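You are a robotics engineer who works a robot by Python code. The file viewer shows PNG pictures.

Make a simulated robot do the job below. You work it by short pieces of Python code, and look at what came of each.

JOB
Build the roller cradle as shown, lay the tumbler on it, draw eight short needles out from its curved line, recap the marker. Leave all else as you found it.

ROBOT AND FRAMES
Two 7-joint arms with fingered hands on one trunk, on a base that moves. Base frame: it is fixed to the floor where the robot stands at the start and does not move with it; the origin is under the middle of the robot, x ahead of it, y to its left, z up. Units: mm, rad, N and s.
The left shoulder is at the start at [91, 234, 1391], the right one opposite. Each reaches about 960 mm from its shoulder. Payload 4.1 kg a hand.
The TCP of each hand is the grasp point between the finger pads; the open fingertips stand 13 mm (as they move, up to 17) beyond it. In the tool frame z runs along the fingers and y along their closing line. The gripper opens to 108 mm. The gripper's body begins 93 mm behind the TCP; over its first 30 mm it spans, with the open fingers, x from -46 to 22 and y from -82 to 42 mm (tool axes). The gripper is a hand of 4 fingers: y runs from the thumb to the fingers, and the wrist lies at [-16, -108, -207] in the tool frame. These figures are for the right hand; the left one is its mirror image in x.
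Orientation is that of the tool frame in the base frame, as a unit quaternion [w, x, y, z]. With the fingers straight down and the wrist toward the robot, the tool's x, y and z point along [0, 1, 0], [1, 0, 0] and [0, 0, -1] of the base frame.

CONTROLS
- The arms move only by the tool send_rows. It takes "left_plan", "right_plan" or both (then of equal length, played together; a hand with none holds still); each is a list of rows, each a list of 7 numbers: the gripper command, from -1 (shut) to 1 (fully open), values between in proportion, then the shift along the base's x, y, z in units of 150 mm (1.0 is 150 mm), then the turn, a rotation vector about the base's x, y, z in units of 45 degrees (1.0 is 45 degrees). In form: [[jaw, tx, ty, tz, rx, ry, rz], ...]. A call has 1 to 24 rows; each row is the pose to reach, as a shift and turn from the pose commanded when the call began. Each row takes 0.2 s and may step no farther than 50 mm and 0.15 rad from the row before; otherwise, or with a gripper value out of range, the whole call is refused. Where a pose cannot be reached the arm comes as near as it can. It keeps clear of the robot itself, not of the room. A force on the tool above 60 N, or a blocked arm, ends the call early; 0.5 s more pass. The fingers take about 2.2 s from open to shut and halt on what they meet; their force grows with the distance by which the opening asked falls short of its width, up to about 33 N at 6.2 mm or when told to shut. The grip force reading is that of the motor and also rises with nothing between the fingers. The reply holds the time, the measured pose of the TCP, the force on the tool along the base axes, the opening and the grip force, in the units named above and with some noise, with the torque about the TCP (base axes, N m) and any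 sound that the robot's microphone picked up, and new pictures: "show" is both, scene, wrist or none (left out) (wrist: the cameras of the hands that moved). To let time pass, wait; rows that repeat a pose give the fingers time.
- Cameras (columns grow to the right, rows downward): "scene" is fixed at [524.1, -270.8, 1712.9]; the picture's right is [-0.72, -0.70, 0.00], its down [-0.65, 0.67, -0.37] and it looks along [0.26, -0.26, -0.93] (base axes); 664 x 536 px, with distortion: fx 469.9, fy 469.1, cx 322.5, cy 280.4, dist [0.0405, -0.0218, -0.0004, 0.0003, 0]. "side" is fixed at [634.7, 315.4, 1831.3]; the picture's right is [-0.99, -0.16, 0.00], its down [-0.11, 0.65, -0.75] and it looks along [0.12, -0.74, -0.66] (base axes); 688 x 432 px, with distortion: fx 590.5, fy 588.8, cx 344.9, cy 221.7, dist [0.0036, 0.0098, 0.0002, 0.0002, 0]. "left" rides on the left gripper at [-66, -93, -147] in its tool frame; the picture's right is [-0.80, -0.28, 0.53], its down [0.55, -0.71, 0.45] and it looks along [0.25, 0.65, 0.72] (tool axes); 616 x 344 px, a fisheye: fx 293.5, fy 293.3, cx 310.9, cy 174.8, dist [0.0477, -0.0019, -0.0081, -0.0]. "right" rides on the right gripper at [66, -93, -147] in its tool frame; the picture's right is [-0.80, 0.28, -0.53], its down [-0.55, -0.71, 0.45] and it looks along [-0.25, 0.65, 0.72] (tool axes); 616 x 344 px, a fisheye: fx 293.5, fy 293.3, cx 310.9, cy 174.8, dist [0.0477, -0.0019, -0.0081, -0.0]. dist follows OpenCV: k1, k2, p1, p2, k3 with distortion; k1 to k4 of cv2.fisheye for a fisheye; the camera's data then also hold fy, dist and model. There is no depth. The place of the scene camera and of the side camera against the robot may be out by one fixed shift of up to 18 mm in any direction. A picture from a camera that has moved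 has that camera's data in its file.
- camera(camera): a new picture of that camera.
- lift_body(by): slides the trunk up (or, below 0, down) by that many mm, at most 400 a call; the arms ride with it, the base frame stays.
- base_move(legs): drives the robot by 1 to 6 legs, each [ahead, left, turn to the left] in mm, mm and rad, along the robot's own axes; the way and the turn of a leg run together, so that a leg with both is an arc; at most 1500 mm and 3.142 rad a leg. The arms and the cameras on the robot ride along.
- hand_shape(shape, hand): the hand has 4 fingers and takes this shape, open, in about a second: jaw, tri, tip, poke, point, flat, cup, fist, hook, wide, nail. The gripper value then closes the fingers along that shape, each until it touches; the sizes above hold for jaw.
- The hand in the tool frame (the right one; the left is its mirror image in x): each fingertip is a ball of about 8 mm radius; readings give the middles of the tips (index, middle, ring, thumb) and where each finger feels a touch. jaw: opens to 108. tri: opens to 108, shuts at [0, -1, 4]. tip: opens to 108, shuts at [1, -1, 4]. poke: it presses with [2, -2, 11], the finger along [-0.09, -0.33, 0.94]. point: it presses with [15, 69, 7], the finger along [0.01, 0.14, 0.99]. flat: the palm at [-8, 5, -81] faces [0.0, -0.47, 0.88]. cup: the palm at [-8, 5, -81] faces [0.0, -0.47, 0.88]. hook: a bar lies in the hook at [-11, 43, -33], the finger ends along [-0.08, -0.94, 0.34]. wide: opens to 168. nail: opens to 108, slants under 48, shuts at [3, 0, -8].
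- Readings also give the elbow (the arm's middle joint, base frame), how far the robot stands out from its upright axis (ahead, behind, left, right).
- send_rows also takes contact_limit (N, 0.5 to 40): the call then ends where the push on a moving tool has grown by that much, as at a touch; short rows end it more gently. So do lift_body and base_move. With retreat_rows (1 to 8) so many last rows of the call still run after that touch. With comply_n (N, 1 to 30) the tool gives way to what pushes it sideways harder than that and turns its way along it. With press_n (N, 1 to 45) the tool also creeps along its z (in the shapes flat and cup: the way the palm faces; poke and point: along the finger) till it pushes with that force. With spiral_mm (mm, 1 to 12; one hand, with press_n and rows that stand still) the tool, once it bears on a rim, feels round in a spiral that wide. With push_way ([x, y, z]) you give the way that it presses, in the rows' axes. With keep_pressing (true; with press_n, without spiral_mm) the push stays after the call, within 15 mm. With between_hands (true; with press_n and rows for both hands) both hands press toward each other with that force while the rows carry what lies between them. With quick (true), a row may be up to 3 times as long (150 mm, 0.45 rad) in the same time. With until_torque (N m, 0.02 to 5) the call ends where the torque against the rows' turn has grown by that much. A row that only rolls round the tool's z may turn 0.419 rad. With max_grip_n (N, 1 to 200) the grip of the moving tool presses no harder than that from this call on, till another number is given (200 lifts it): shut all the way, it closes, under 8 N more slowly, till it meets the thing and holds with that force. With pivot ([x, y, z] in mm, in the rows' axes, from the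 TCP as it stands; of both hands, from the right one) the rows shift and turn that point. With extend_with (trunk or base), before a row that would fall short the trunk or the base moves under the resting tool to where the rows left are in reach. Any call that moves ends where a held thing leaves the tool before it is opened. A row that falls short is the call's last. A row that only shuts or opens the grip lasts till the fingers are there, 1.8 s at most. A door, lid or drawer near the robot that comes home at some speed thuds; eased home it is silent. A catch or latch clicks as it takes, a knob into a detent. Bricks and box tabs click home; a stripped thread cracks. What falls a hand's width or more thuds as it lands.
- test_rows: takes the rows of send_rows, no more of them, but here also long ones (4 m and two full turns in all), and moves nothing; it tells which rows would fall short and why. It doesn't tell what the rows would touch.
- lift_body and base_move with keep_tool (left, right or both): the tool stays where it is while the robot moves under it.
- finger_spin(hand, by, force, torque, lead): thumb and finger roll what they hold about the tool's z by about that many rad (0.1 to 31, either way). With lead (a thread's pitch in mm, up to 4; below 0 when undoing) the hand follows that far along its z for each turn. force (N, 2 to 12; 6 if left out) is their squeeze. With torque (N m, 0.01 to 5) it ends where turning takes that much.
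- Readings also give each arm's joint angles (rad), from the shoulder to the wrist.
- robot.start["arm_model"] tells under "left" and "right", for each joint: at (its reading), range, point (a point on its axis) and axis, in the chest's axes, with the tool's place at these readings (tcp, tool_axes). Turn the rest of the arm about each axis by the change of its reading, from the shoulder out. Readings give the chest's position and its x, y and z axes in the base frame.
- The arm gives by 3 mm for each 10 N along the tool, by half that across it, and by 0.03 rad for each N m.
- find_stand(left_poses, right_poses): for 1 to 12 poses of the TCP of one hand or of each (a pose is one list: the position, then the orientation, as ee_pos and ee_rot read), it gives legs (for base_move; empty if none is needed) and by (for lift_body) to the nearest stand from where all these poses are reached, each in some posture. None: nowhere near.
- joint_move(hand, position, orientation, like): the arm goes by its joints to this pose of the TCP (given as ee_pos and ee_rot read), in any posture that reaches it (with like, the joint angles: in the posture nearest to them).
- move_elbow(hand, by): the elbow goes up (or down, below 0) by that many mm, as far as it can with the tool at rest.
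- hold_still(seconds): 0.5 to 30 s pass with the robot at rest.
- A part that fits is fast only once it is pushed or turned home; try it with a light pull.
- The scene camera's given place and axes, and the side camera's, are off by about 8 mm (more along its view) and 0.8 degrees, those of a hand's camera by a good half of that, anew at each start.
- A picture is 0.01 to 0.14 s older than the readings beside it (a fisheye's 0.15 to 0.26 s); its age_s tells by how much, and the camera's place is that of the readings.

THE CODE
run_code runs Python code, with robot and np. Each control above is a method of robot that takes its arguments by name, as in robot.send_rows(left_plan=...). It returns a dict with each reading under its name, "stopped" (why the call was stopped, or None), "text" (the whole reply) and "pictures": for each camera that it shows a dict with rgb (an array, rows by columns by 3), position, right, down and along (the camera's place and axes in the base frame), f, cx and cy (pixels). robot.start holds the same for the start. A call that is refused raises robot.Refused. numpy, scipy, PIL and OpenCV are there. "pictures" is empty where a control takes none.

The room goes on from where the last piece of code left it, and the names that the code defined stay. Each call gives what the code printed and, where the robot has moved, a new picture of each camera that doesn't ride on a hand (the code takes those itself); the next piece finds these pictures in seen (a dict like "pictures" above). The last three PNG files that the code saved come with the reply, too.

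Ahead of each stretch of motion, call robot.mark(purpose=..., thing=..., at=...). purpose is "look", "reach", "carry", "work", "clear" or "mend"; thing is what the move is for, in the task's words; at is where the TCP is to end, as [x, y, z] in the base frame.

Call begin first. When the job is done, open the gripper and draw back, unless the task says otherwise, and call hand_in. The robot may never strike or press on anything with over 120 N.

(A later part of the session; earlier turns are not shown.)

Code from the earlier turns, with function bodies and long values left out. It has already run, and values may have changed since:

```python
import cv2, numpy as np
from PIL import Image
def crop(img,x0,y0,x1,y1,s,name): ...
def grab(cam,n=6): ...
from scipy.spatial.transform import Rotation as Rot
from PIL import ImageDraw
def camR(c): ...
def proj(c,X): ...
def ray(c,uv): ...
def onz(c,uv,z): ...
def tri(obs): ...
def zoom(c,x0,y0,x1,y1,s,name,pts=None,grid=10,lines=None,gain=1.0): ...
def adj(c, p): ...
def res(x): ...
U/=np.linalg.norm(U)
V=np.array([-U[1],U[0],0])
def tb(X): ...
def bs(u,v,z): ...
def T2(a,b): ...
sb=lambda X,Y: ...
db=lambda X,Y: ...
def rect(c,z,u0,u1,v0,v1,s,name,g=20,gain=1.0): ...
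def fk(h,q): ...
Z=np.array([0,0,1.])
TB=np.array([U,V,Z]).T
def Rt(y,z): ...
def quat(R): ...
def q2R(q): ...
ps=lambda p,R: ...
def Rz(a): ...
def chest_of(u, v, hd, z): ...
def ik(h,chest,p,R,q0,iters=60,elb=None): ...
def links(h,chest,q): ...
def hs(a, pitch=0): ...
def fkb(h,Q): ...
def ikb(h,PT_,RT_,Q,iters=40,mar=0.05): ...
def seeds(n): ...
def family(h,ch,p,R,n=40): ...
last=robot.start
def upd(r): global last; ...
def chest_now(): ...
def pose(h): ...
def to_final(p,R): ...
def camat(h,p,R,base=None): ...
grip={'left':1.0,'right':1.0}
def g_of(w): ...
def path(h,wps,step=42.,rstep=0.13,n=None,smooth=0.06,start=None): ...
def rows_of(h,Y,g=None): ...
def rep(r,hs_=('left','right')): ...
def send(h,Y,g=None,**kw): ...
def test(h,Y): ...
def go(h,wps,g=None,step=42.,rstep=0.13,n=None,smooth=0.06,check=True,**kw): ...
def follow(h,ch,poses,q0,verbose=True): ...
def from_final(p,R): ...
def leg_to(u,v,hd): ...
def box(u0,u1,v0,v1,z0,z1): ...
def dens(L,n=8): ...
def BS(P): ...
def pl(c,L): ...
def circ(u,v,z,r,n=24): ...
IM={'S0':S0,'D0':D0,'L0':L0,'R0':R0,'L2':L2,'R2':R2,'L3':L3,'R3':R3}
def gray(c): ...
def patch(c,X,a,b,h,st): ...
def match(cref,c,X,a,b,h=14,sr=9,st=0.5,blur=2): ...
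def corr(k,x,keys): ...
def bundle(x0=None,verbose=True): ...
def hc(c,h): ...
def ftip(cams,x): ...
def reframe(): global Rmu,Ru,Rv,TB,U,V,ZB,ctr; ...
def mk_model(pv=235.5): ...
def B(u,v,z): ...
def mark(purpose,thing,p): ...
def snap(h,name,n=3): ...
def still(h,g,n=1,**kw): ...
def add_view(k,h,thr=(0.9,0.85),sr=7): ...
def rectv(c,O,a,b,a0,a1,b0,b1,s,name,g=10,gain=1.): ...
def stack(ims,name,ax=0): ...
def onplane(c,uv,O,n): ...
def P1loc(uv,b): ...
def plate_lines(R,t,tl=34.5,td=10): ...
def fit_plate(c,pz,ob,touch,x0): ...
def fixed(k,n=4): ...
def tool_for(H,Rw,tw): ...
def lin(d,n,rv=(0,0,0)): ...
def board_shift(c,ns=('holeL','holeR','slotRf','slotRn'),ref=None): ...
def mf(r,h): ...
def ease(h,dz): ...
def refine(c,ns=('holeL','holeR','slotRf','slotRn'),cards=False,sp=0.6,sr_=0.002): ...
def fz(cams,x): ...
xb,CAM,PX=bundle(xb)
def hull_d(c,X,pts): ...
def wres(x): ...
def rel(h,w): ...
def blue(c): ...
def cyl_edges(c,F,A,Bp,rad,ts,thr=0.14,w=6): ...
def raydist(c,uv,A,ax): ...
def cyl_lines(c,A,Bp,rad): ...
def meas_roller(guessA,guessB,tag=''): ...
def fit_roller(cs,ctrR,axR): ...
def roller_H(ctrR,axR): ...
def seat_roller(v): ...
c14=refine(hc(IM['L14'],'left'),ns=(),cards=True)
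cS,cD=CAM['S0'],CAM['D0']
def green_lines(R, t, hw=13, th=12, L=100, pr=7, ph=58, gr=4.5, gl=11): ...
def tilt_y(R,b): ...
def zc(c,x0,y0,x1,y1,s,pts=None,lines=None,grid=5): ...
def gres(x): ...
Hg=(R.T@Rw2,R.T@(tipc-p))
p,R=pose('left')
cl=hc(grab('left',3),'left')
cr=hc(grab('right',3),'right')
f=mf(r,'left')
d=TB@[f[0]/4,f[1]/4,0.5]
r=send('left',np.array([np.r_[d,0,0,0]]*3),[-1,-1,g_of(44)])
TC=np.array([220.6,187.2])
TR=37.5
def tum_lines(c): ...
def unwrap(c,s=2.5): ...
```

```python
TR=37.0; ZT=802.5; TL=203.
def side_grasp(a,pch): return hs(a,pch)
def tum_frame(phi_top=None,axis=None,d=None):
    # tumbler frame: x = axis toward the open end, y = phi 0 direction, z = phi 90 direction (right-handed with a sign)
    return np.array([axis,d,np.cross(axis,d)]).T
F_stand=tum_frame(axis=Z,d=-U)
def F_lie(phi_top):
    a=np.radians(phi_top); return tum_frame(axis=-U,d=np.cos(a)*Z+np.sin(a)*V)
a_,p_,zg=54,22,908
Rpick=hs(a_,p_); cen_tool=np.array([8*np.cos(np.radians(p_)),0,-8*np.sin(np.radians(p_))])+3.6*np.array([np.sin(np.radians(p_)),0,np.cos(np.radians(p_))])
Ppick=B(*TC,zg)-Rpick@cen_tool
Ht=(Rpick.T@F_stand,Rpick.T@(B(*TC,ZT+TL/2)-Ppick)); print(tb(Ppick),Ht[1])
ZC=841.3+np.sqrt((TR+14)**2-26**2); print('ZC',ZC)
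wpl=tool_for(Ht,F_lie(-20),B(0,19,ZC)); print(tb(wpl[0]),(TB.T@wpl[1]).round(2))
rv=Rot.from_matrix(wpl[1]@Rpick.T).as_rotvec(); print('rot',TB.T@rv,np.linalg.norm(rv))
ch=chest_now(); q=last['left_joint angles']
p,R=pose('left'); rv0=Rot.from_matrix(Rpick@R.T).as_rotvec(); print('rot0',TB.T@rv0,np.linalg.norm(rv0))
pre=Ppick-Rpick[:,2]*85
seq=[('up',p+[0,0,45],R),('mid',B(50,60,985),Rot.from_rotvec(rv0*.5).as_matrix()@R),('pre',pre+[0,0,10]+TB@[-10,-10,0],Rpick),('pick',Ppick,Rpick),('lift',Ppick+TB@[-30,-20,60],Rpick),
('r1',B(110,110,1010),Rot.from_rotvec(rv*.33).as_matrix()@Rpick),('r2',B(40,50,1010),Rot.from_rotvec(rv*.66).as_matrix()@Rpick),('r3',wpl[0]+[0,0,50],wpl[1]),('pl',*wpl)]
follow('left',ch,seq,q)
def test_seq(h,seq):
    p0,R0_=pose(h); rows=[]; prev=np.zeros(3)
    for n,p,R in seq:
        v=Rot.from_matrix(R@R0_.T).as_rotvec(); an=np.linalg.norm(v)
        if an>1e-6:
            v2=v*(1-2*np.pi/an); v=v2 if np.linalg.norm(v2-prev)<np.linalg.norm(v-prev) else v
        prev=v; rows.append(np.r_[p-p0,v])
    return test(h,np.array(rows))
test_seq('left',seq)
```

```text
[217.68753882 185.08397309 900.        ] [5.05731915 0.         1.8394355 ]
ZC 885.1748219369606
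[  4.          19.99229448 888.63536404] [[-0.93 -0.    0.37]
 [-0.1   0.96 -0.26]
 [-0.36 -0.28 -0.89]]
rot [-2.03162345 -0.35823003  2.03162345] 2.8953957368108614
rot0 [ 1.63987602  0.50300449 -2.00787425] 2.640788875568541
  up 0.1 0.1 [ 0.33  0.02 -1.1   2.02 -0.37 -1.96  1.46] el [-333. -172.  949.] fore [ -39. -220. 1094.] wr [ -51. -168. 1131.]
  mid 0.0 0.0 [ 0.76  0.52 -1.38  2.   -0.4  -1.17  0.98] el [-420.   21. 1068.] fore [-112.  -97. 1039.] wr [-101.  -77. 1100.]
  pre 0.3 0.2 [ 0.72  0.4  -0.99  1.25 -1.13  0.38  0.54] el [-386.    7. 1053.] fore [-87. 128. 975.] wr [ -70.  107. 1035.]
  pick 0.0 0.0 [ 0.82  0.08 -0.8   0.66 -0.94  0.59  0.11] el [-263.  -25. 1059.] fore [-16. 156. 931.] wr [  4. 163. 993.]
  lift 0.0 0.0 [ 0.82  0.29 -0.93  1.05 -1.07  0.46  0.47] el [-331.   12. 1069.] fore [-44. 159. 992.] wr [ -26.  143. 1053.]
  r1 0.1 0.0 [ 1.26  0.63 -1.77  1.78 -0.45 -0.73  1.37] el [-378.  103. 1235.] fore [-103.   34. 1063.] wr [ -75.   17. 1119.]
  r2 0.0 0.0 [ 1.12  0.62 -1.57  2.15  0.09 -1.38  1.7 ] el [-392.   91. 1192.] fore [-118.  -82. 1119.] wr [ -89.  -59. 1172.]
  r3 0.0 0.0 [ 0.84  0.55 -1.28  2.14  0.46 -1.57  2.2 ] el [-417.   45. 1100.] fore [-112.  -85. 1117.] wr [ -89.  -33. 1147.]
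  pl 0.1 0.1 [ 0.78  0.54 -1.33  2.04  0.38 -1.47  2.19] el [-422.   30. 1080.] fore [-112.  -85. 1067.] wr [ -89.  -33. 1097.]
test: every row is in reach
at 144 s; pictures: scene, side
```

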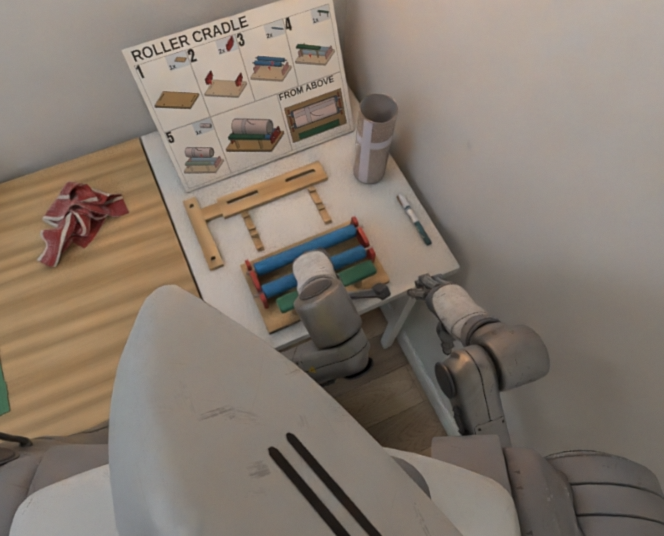

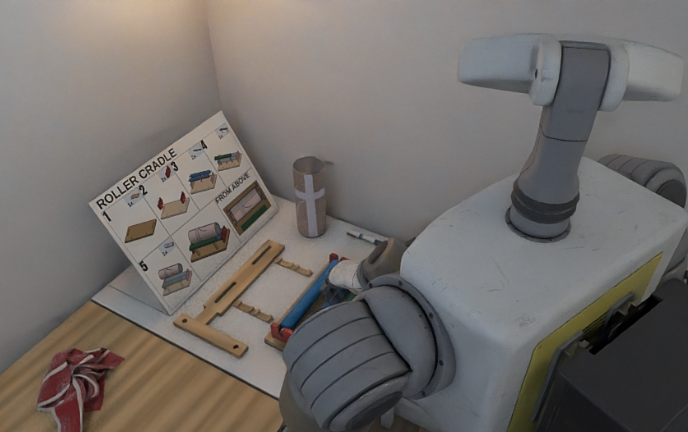

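```python
mark('reach','tumbler',Ppick); p,R=pose('left')
Rk=lambda k: Rot.from_rotvec(rv0*k).as_matrix()@R
Y=path('left',[(p+[0,0,38],Rk(0.02)),(B(30,0,965),Rk(.3)),(B(85,70,975),Rk(.65)),(pre,Rpick)],n=24,smooth=0.025,step=35)
print(np.linalg.norm(np.diff(np.vstack([np.zeros(6),Y])[:,3:],axis=0),axis=1).max(),[tb(p+y[:3]).round().tolist() for y in Y[:5]])
if test('left',Y): r=send('left',Y,[g_of(44)]*2+[1.0]*22)
c=snap('left','L17')
zoom(c,0,0,616,344,2,'a.png',lines=tum_lines(c),gain=1.2,grid=0)
```

```text
0.12238188750440279 [[3.0, -62.0, 895.0], [4.0, -60.0, 917.0], [8.0, -52.0, 929.0], [12.0, -42.0, 936.0], [17.0, -31.0, 944.0]]
test: every row is in reach
t 149.7 stopped: None
  left tcp [154.2 137.4 931.5] y [ 0.586 -0.81   0.001] z [ 0.752  0.543 -0.373] F [-0.7  0.1 -0.3] M [ 0.   -0.01  0.  ] w 104.2 gf 0.0 el [-373.   -0. 1048.] q [0.71, 0.36, -0.96, 1.19, -1.1, 0.4, 0.47]
   ["left joints allow a turn about the tool's z of: [4.014, -1.047]"]
at 150 s; pictures: scene, side, a.png
```

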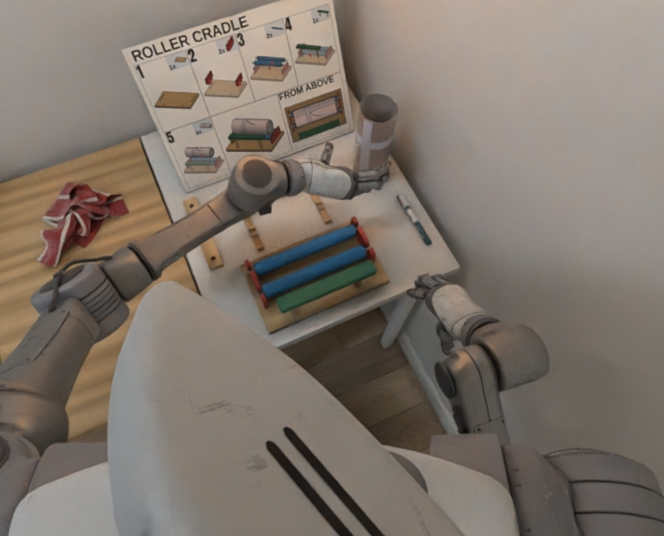

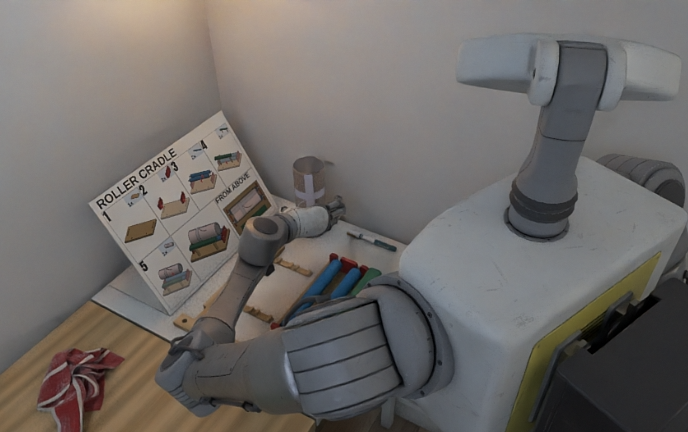

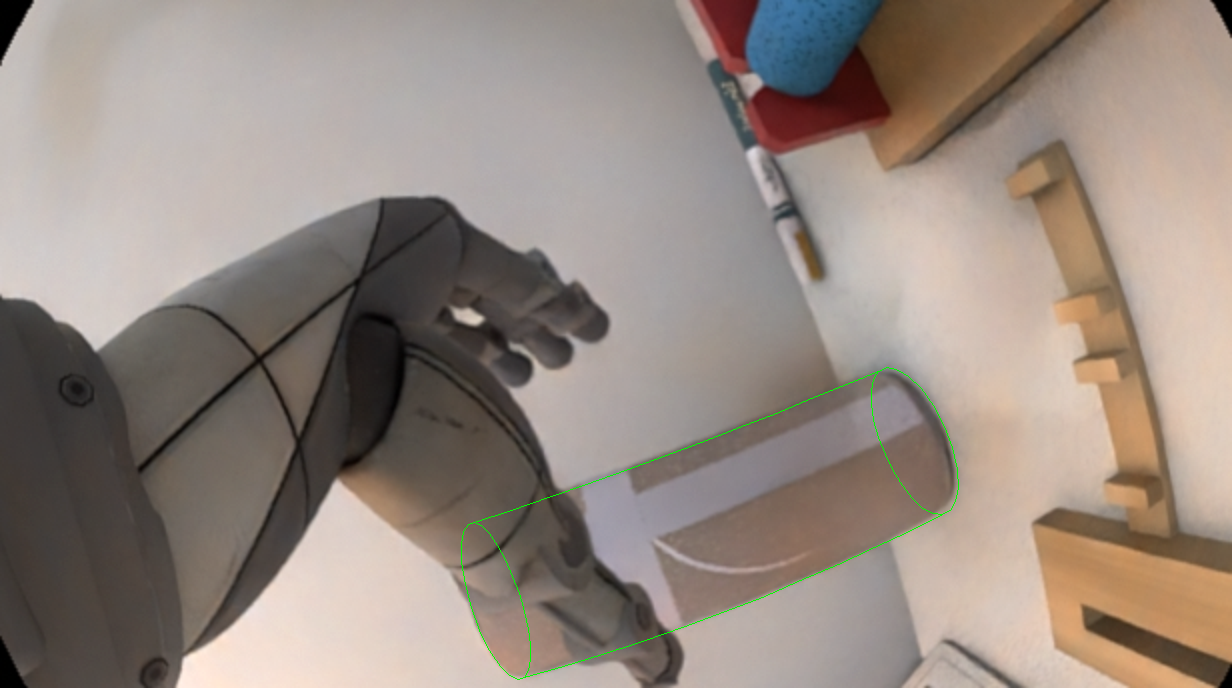

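```python
import inspect
print(Ht, Rpick, tb(Ppick) if np.max(np.abs(Ppick))>0 else None, Ppick, wpl, rv, ZC, TC, TR, TL, ZT)
print(F_stand)
```

```text
(array([[ 0.92718385, -0.3030631 , -0.22018823],
       [ 0.        , -0.58778525,  0.80901699],
       [-0.37460659, -0.7501075 , -0.544985  ]]), array([5.05731915, 0.        , 1.8394355 ])) [[ 0.09800977 -0.9651672   0.24258269]
 [-0.361558   -0.26163386 -0.89488744]
 [ 0.92718385  0.         -0.37460659]] [217.68753882 185.08397309 900.        ] [ 904.11533559 -791.65723533  900.        ] (array([ 825.8140175 , -533.22633513,  888.63536404]), array([[ 0.23324328,  0.89841555, -0.37208476],
       [ 0.90328799, -0.34186773, -0.25922436],
       [-0.36009497, -0.27563736, -0.89126632]])) [0.38772695 2.02620098 2.03162345] 885.1748219369606 [220.6 187.2] 37.0 203.0 802.5
[[ 0.          0.35564481 -0.93462119]
 [ 0.          0.93462119  0.35564481]
 [ 1.         -0.          0.        ]]
at 150 s; pictures: none, as the robot has not moved
```

```python
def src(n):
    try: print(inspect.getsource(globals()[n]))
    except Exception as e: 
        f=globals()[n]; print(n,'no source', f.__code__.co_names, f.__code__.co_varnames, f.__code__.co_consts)
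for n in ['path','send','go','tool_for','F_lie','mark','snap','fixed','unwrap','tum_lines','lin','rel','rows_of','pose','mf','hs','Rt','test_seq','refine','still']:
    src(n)
```

```text
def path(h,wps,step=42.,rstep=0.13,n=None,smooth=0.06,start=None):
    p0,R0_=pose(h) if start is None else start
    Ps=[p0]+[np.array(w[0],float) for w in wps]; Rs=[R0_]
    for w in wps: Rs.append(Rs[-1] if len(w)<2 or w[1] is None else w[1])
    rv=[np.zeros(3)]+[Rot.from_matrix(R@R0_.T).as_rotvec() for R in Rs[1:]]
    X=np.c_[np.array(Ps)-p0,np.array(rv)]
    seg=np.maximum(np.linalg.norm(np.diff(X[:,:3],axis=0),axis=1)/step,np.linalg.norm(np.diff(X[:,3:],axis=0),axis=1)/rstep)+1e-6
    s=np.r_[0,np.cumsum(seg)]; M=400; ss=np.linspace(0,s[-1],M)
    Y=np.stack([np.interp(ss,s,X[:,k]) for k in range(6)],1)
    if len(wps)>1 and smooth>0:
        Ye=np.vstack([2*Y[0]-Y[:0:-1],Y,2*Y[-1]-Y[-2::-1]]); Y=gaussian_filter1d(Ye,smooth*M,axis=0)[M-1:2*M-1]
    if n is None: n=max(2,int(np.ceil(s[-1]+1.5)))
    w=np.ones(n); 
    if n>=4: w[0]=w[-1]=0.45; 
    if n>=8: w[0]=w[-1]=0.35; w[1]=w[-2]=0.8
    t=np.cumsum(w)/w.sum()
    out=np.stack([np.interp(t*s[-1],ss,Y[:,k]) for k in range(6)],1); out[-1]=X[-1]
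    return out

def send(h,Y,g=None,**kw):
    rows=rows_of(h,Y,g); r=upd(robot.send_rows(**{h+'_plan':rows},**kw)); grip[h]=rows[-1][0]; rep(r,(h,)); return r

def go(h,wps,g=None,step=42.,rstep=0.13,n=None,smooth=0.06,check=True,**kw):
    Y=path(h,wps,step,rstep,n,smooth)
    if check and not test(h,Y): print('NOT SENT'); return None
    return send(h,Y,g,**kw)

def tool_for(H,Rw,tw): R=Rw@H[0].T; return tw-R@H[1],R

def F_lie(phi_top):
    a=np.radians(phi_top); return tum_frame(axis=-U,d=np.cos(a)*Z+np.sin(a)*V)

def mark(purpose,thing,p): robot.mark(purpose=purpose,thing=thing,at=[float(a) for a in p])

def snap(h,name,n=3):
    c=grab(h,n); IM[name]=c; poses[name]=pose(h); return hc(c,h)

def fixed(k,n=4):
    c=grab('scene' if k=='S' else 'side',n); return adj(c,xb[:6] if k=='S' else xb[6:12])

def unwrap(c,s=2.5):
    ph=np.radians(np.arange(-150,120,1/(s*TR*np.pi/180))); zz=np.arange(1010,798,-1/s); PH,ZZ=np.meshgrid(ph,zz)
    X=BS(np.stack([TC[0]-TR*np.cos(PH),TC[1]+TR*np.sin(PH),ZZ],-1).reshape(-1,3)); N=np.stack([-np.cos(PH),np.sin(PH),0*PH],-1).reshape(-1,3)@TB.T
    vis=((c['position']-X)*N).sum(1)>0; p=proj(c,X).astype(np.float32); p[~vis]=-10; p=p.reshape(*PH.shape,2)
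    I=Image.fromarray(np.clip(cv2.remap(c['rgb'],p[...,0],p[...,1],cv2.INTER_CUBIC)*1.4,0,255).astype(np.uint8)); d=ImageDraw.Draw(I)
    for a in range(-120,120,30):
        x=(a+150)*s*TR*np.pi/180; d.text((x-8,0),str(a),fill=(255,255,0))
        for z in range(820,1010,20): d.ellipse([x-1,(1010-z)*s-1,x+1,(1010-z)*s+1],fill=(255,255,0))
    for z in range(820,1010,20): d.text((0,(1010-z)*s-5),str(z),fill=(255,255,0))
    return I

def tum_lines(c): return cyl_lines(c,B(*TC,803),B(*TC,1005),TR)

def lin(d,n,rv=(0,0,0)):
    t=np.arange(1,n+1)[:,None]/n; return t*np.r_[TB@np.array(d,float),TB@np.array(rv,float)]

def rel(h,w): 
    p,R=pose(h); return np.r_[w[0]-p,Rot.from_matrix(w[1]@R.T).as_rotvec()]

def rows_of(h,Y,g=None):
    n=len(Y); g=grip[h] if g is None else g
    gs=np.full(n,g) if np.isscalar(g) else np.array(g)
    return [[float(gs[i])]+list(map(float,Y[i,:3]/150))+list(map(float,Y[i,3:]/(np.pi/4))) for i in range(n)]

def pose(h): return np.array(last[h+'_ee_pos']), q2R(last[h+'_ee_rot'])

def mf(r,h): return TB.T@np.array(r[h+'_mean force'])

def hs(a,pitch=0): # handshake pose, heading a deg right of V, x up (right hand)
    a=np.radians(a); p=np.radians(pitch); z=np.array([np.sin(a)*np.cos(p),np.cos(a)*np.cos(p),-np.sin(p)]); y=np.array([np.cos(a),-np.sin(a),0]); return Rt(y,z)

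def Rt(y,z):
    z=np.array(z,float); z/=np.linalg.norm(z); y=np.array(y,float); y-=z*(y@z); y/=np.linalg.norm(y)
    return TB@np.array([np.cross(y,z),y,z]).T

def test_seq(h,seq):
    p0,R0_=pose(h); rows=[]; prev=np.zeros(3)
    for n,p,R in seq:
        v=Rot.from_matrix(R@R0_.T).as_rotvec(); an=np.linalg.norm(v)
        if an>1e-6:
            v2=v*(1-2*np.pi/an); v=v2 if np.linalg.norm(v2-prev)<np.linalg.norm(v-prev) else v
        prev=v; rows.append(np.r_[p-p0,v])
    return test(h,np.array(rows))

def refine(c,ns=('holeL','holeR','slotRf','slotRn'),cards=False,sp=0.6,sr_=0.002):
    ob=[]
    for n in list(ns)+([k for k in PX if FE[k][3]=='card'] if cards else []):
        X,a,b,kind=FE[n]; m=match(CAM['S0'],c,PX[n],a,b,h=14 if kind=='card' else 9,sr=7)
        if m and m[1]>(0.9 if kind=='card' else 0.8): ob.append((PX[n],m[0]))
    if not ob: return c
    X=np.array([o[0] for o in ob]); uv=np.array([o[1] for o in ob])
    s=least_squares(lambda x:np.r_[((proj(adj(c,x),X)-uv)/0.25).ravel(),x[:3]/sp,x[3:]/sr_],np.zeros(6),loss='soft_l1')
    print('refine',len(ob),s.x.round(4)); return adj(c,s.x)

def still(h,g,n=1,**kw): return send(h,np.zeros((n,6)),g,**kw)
at 150 s; pictures: none, as the robot has not moved
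```

```python
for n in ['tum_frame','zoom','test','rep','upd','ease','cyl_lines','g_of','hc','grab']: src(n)
cS=fixed('S'); cD=fixed('D'); cL=snap('left','L18'); cR=snap('right','R18')
Image.fromarray(cS['rgb'].astype(np.uint8)).resize((1328,1072),Image.LANCZOS).save('S.png')
zoom(cL,0,0,616,344,2,'L.png',lines=tum_lines(cL),grid=50)
zoom(cR,0,0,616,344,2,'R.png',grid=50)
print(tb(pose('left')[0]), tb(pose('right')[0]), grip)
```

```text
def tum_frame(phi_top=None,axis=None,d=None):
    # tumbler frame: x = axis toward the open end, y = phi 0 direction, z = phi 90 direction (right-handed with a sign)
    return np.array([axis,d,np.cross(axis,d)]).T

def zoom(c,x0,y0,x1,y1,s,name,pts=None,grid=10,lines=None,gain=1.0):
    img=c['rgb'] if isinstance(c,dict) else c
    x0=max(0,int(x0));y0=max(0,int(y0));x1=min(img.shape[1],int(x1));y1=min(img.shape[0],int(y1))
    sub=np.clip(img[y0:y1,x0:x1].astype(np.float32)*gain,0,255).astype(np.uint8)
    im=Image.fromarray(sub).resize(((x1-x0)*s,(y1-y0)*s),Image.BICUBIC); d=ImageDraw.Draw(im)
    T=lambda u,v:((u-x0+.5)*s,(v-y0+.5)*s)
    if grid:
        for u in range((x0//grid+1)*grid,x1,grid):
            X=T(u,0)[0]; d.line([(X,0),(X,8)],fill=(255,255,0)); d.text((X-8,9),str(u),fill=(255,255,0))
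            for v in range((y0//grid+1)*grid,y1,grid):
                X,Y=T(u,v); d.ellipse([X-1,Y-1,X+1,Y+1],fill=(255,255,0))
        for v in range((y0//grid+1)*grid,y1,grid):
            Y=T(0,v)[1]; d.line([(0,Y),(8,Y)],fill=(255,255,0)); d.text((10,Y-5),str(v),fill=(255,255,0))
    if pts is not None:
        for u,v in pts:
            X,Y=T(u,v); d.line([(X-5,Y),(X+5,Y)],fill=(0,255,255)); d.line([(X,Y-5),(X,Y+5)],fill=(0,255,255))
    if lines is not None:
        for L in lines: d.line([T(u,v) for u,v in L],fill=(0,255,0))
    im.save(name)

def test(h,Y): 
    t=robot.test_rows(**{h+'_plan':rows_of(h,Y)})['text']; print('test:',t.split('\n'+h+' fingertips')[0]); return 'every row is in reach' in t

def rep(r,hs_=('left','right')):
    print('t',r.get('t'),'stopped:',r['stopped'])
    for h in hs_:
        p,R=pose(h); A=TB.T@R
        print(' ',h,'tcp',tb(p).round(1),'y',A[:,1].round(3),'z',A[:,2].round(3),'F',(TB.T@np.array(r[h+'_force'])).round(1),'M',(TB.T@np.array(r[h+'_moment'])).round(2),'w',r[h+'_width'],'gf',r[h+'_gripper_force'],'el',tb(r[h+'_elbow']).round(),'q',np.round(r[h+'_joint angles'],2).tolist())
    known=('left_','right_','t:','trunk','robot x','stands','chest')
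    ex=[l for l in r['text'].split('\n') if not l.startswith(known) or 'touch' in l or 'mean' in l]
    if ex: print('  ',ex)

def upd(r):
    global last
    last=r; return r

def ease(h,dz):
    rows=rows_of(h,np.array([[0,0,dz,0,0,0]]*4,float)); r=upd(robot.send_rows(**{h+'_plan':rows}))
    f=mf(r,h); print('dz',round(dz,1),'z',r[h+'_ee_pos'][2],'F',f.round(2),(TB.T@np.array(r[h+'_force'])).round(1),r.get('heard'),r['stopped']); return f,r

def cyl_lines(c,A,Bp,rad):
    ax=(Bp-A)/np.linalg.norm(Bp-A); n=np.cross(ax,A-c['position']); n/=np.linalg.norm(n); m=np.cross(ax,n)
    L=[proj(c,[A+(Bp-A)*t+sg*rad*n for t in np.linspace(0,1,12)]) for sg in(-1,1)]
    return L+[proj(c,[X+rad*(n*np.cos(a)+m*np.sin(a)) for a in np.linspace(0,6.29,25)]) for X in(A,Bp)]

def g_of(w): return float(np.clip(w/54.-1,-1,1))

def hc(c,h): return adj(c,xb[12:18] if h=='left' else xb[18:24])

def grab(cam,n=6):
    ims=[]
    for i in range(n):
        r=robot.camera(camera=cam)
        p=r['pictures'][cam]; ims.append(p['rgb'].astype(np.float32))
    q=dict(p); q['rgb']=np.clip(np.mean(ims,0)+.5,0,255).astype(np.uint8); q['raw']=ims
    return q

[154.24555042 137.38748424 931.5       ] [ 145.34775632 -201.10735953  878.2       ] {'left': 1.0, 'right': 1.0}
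at 150 s; pictures: S.png, L.png, R.png
```

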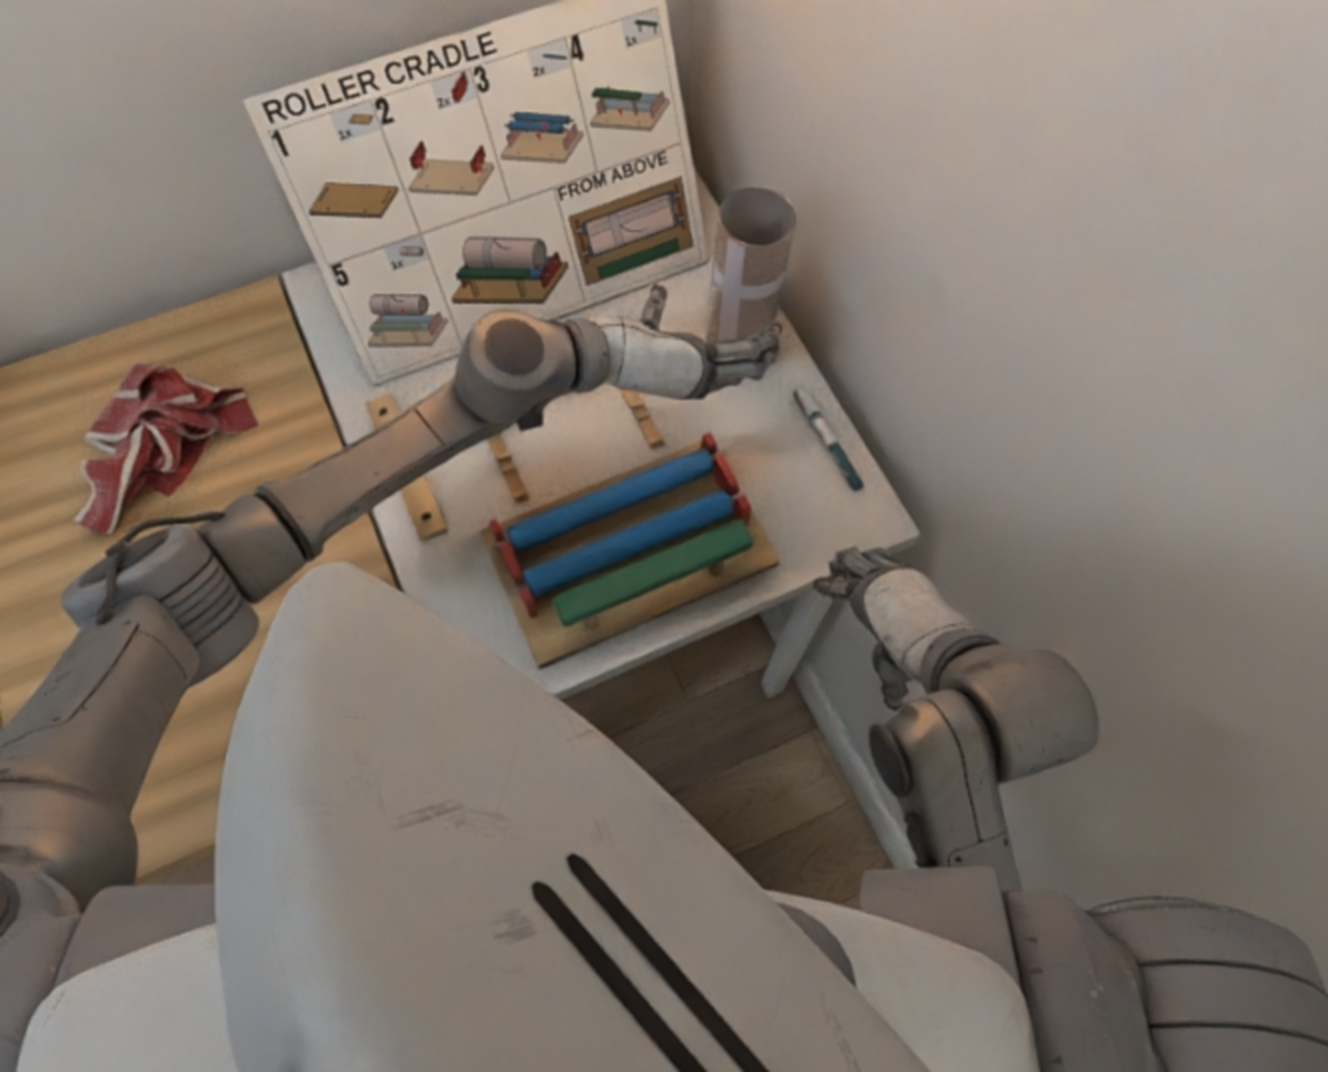

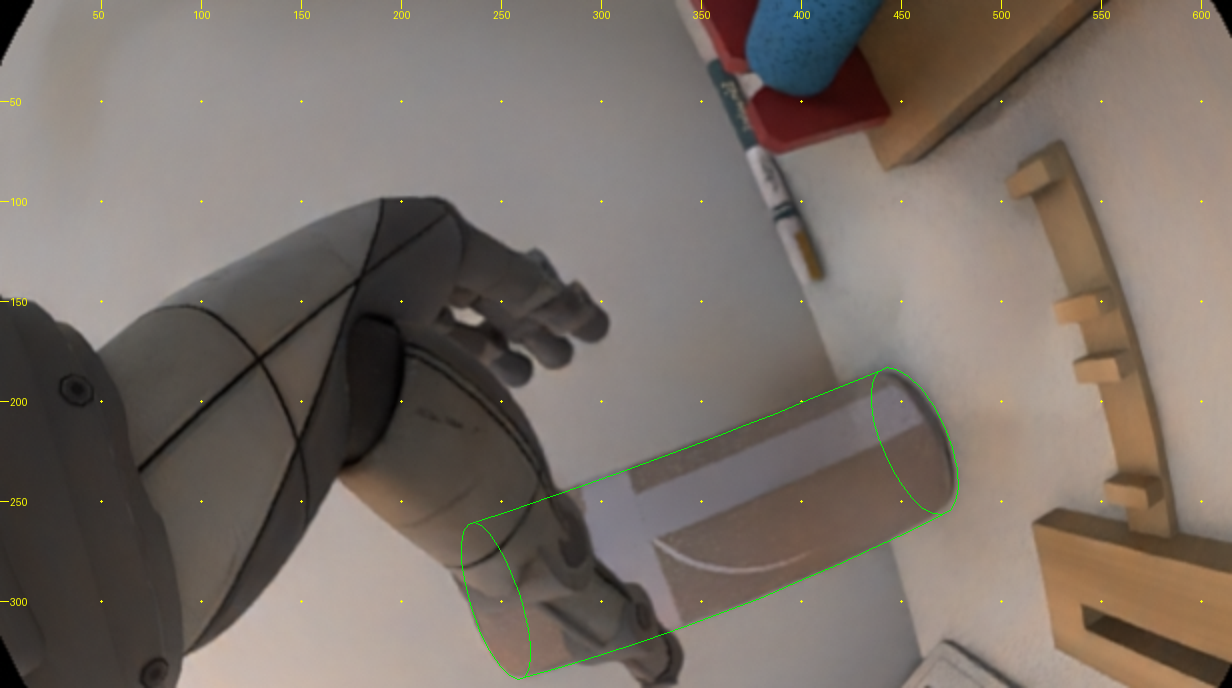

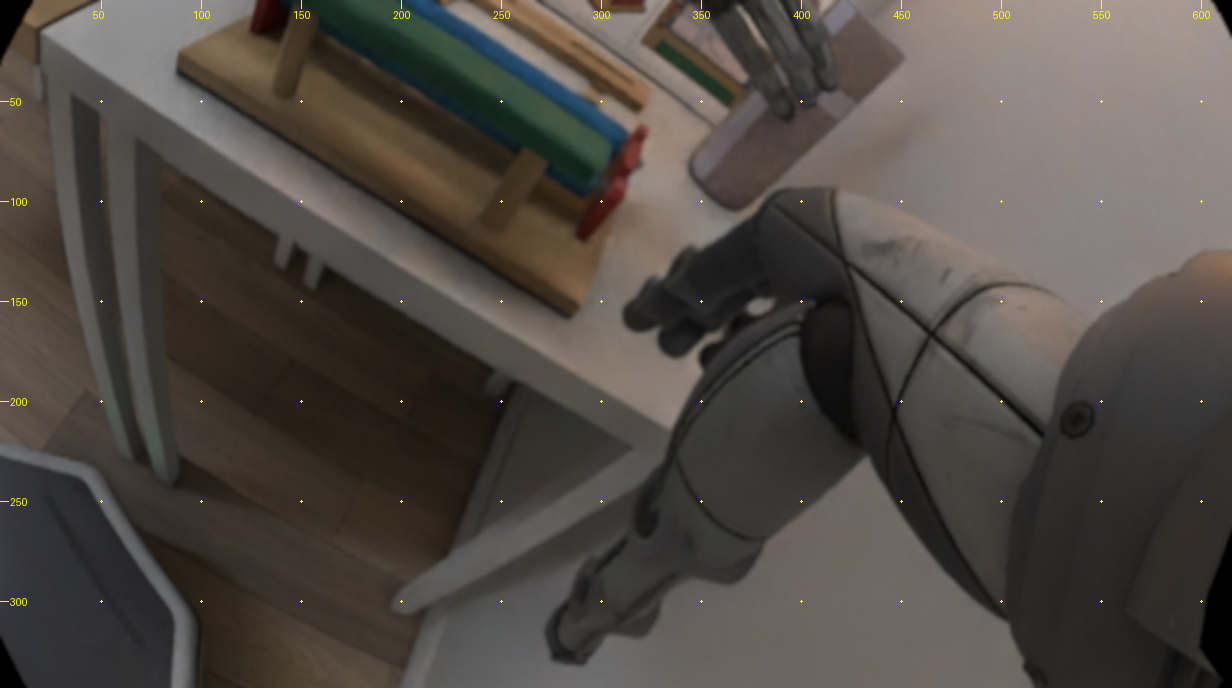

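```python
mark('reach','tumbler',Ppick)
r=go('left',[(Ppick,Rpick)],g=1.0,step=25)
cL=snap('left','L19'); zoom(cL,0,0,616,344,2,'L.png',lines=tum_lines(cL),grid=50)
print(r['text'])
```

```text
test: every row is in reach
t 151.3 stopped: None
  left tcp [219.3 186.8 900.3] y [ 0.591 -0.807 -0.003] z [ 0.746  0.547 -0.379] F [ 0.5  0.8 -0.1] M [-0.03  0.01  0.02] w 104.2 gf 0.1 el [-267.  -20. 1063.] q [0.82, 0.09, -0.83, 0.68, -0.94, 0.57, 0.12]
   ["left joints allow a turn about the tool's z of: [3.491, -0.873]"]
t: 151.3
left_ee_pos: [905.1, -793.8, 900.3]
left_ee_rot: [0.337, 0.66, -0.504, 0.444]
left_force: [0.6, -0.8, -0.1]
left_moment: [0.02, 0.02, 0.02]
left_width: 104.2
left_gripper_force: 0.1
left_shape: jaw
left_fingertips: [[-9.4, 61.2, 3.9], [9.9, 60.5, 4.1], [27.2, 62.6, -0.3], [7.0, -61.4, 2.2]]
left_joint angles: [0.822, 0.093, -0.826, 0.682, -0.939, 0.572, 0.124]
left_elbow: [884.6, -265.4, 1062.7]
right_ee_pos: [568.6, -586.9, 878.1]
right_ee_rot: [0.04, 0.838, 0.543, 0.027]
right_force: [-0.5, 0.4, 0.2]
right_moment: [0.02, 0.0, -0.02]
right_width: 107.6
right_gripper_force: 0.1
right_shape: jaw
right_fingertips: [[8.9, 61.4, 3.5], [-10.3, 62.3, 3.9], [-28.1, 61.7, 0.1], [-6.7, -60.6, 2.1]]
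right_joint angles: [-0.417, 0.25, -0.257, 2.498, 0.206, -1.29, -0.058]
right_elbow: [200.5, -337.9, 958.9]
left joints allow a turn about the tool's z of: [3.491, -0.873]
trunk travel left (down, up): [-817.0, 123.0]
robot x, y, heading: [470.5, -157.6, -0.772]
stands out: [802.0, 289.0, 305.0, 383.0]
chest position: [473.5, -161.2, 1309.3]
chest axes: [[0.7177, -0.6964, -0.0027], [0.6964, 0.7177, 0.0007], [0.0014, -0.0024, 1.0]]
at 151 s; pictures: scene, side, L.png
```

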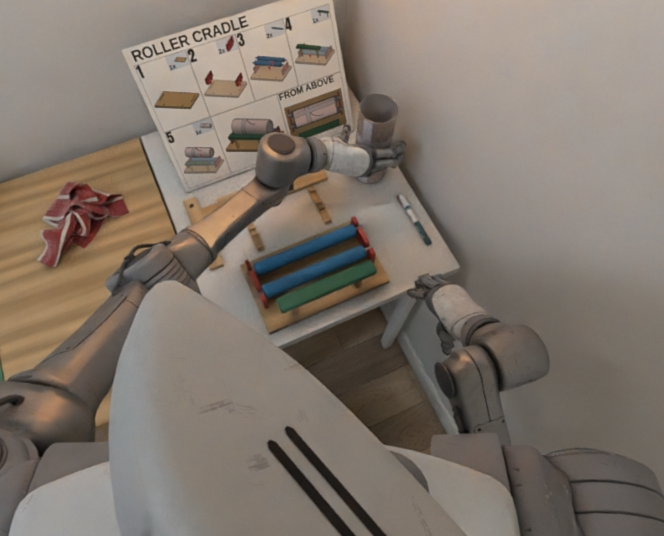

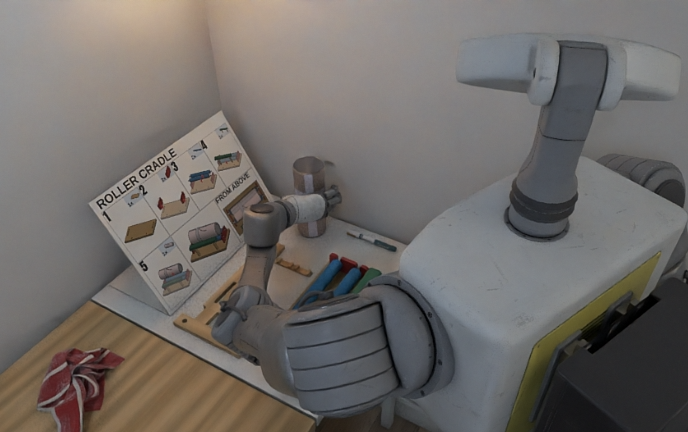

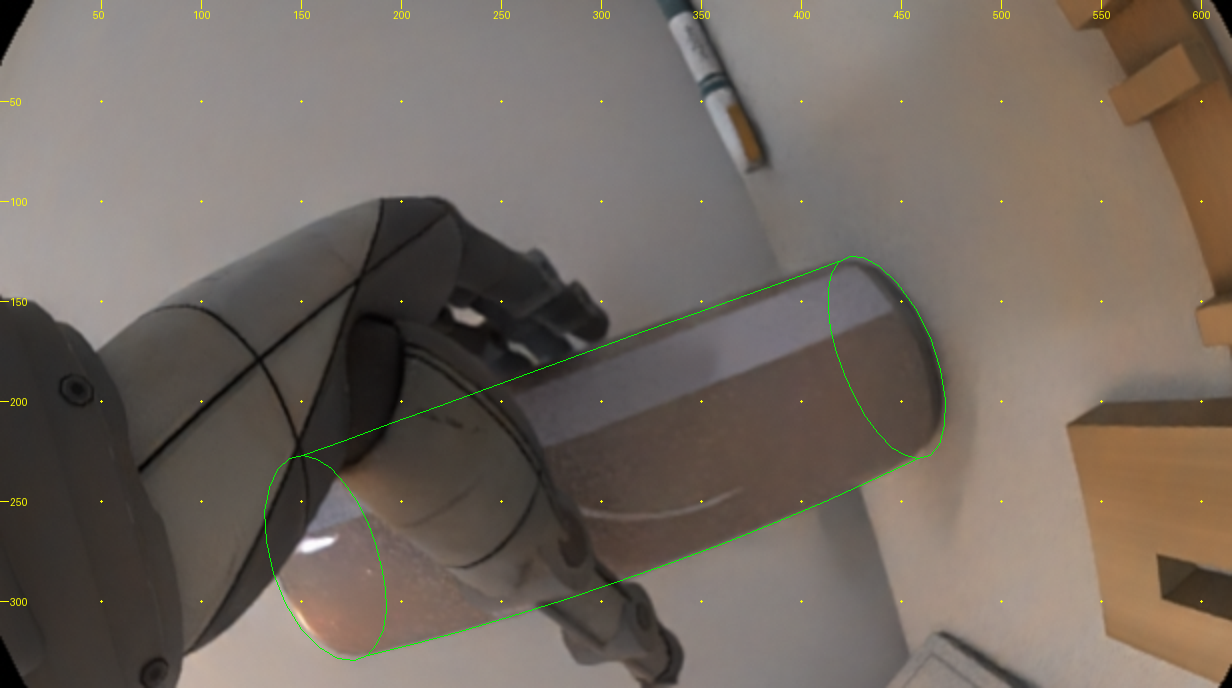

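```python
cL19=cL
I1=unwrap(cL19,4); I2=unwrap(hc(IM['L18'],'left'),4)
W=Image.new('RGB',(I1.width*2,I1.height)); W.paste(I2,(0,0)); W.paste(I1,(I1.width,0)); W.save('U.png')
r=still('left',-1.0,1,max_grip_n=30)
print(r['left_fingertips'])
cL=snap('left','L20'); zoom(cL,0,0,616,344,2,'L.png',lines=tum_lines(cL),grid=50)
```

```text
t 154.4 stopped: None
  left tcp [217.7 187.  900.7] y [ 0.59  -0.808 -0.004] z [ 0.746  0.546 -0.382] F [0.3 0.2 0.1] M [ 0.   -0.03 -0.03] w 62.2 gf 30.0 el [-267.  -22. 1060.] q [0.82, 0.1, -0.83, 0.69, -0.94, 0.57, 0.13]
   ['left_mean force: [0.24, -0.26, 0.19]', 'left_touch: [[-9.3, 39.2, 3.5], [8.9, 38.7, 2.9], [27.5, 37.8, -0.9], [3.6, -36.0, 2.1]]', 'right_mean force: [0.12, -0.15, 0.0]', "left joints allow a turn about the tool's z of: [3.491, -0.873]"]
[[-8.5, 42.8, 4.5], [10.7, 42.5, 4.3], [27.3, 43.1, 0.0], [3.8, -40.8, 2.5]]
at 154 s; pictures: scene, side, U.png, L.png
```

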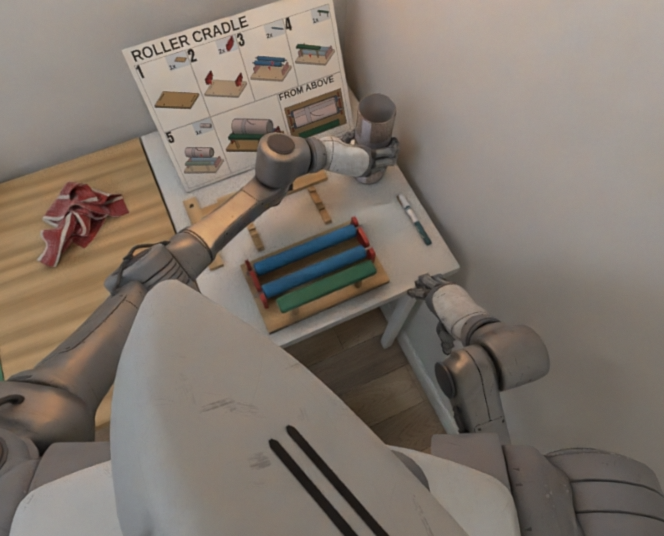

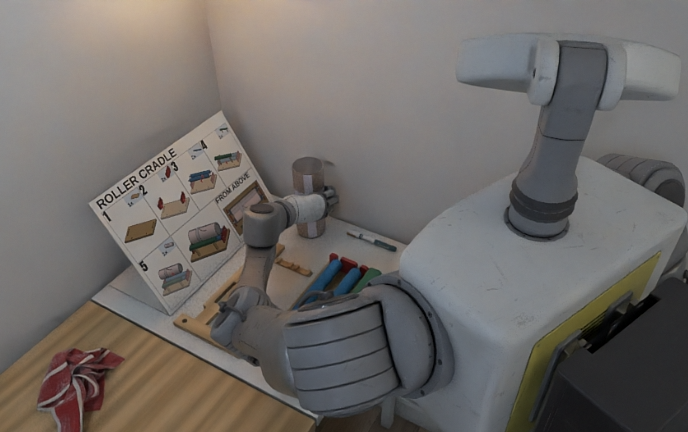

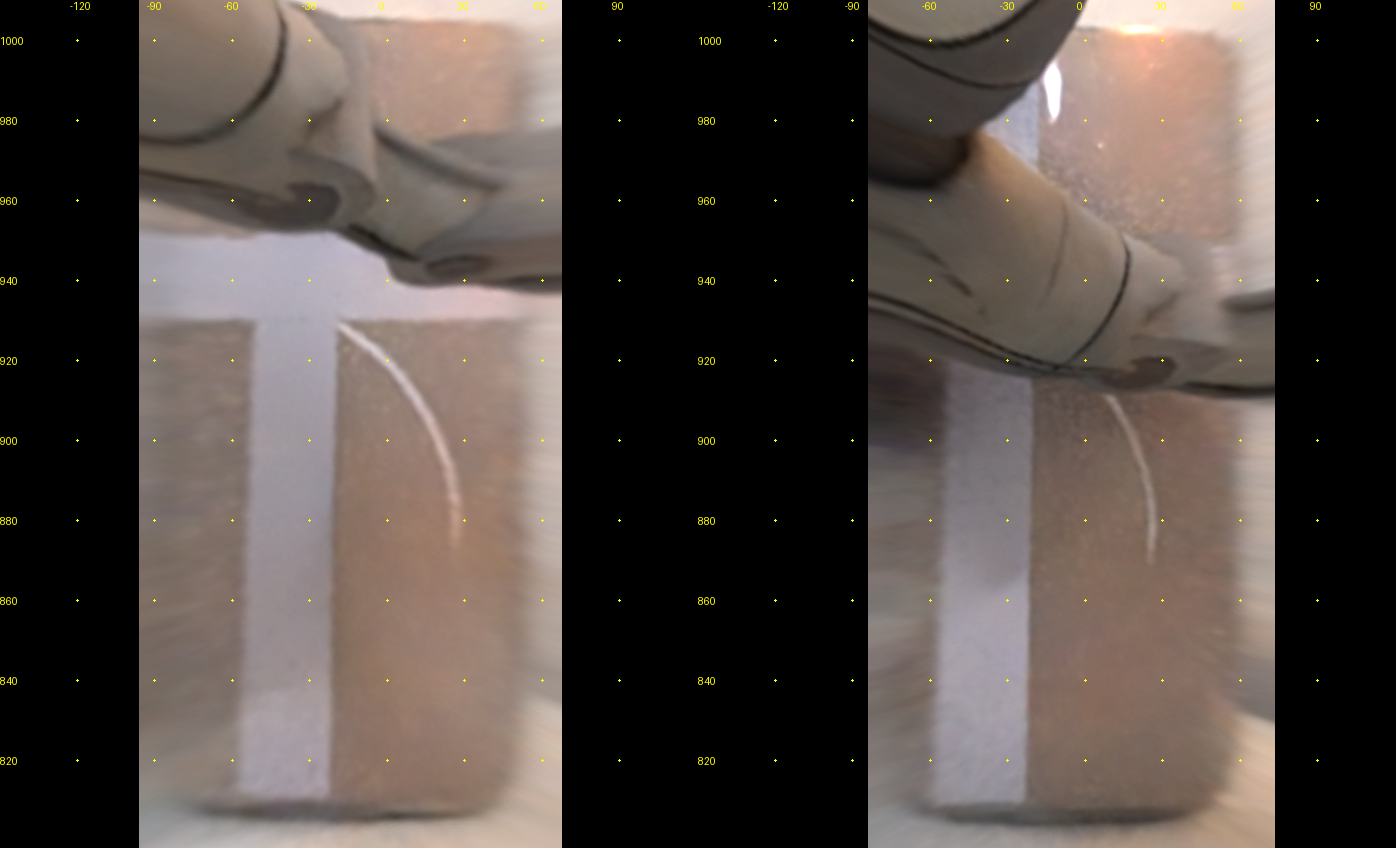

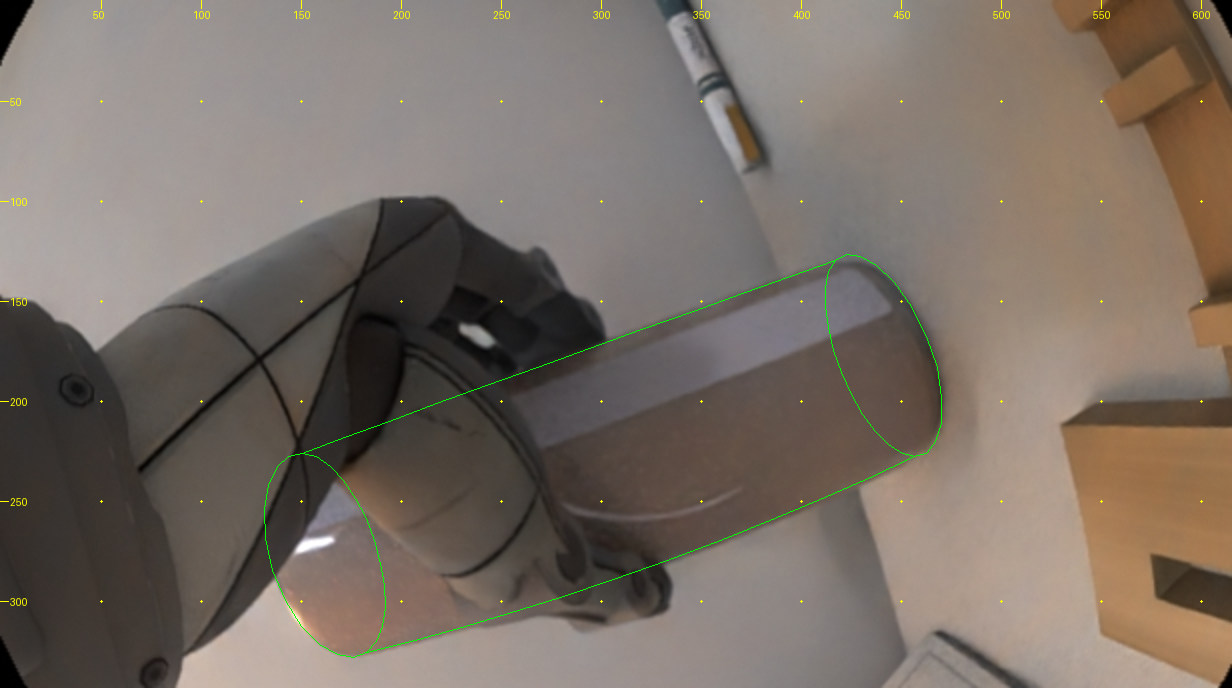

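```python
p,R=pose('left')
Ht=(R.T@F_stand, R.T@(B(*TC,904)-p)); print(Ht)
wpl=tool_for(Ht,F_lie(-20),B(0,19,ZC)); print(tb(wpl[0]))
rv=Rot.from_matrix(wpl[1]@R.T).as_rotvec(); print(rv,np.linalg.norm(rv))
Rf=lambda f:Rot.from_rotvec(f*rv).as_matrix()@R
mark('carry','tumbler',wpl[0])
r=go('left',[(p+TB@np.array([-2,-2,25]),R),(p+TB@np.array([-30,-20,65]),Rf(0.04)),(B(110,110,1010),Rf(0.33)),(B(60,65,1010),Rf(0.58))],step=30,rstep=0.11)
cL=snap('left','L21')
def held_lines(c,H=None):
    H=Ht if H is None else H
    p,R=pose('left'); A=p+R@(H[1]-H[0][:,0]*101.5); Bp=p+R@(H[1]+H[0][:,0]*101.5); return cyl_lines(c,A,Bp,TR)
zoom(cL,0,0,616,344,2,'L.png',lines=held_lines(cL),grid=50)
```

```text
(array([[ 0.9243326 , -0.31028036, -0.22211562],
       [-0.0039109 , -0.58975521,  0.8075726 ],
       [-0.38156776, -0.745597  , -0.54634344]]), array([3.97635925, 1.52114701, 0.96845031]))
[  3.3         18.1970207  887.91862247]
[0.38772695 2.02620098 2.03162345] 2.895395736810862
test: every row is in reach
t 159.4 stopped: None
  left tcp [  59.1   66.1 1008.8] y [0.745 0.541 0.391] z [ 0.248  0.319 -0.915] F [ 0.   0.2 -2.6] M [0.03 0.03 0.  ] w 60.6 gf 30.6 el [-387.   93. 1198.] q [1.14, 0.61, -1.62, 2.08, -0.04, -1.25, 1.56]
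   ['left_touch: [[-8.5, 39.1, 3.6], [8.8, 38.3, 2.7], [27.4, 37.6, -0.6], [2.8, -36.1, 2.5]]', "left joints allow a turn about the tool's z of: [3.316, -1.047]"]
at 159 s; pictures: scene, side, L.png
```

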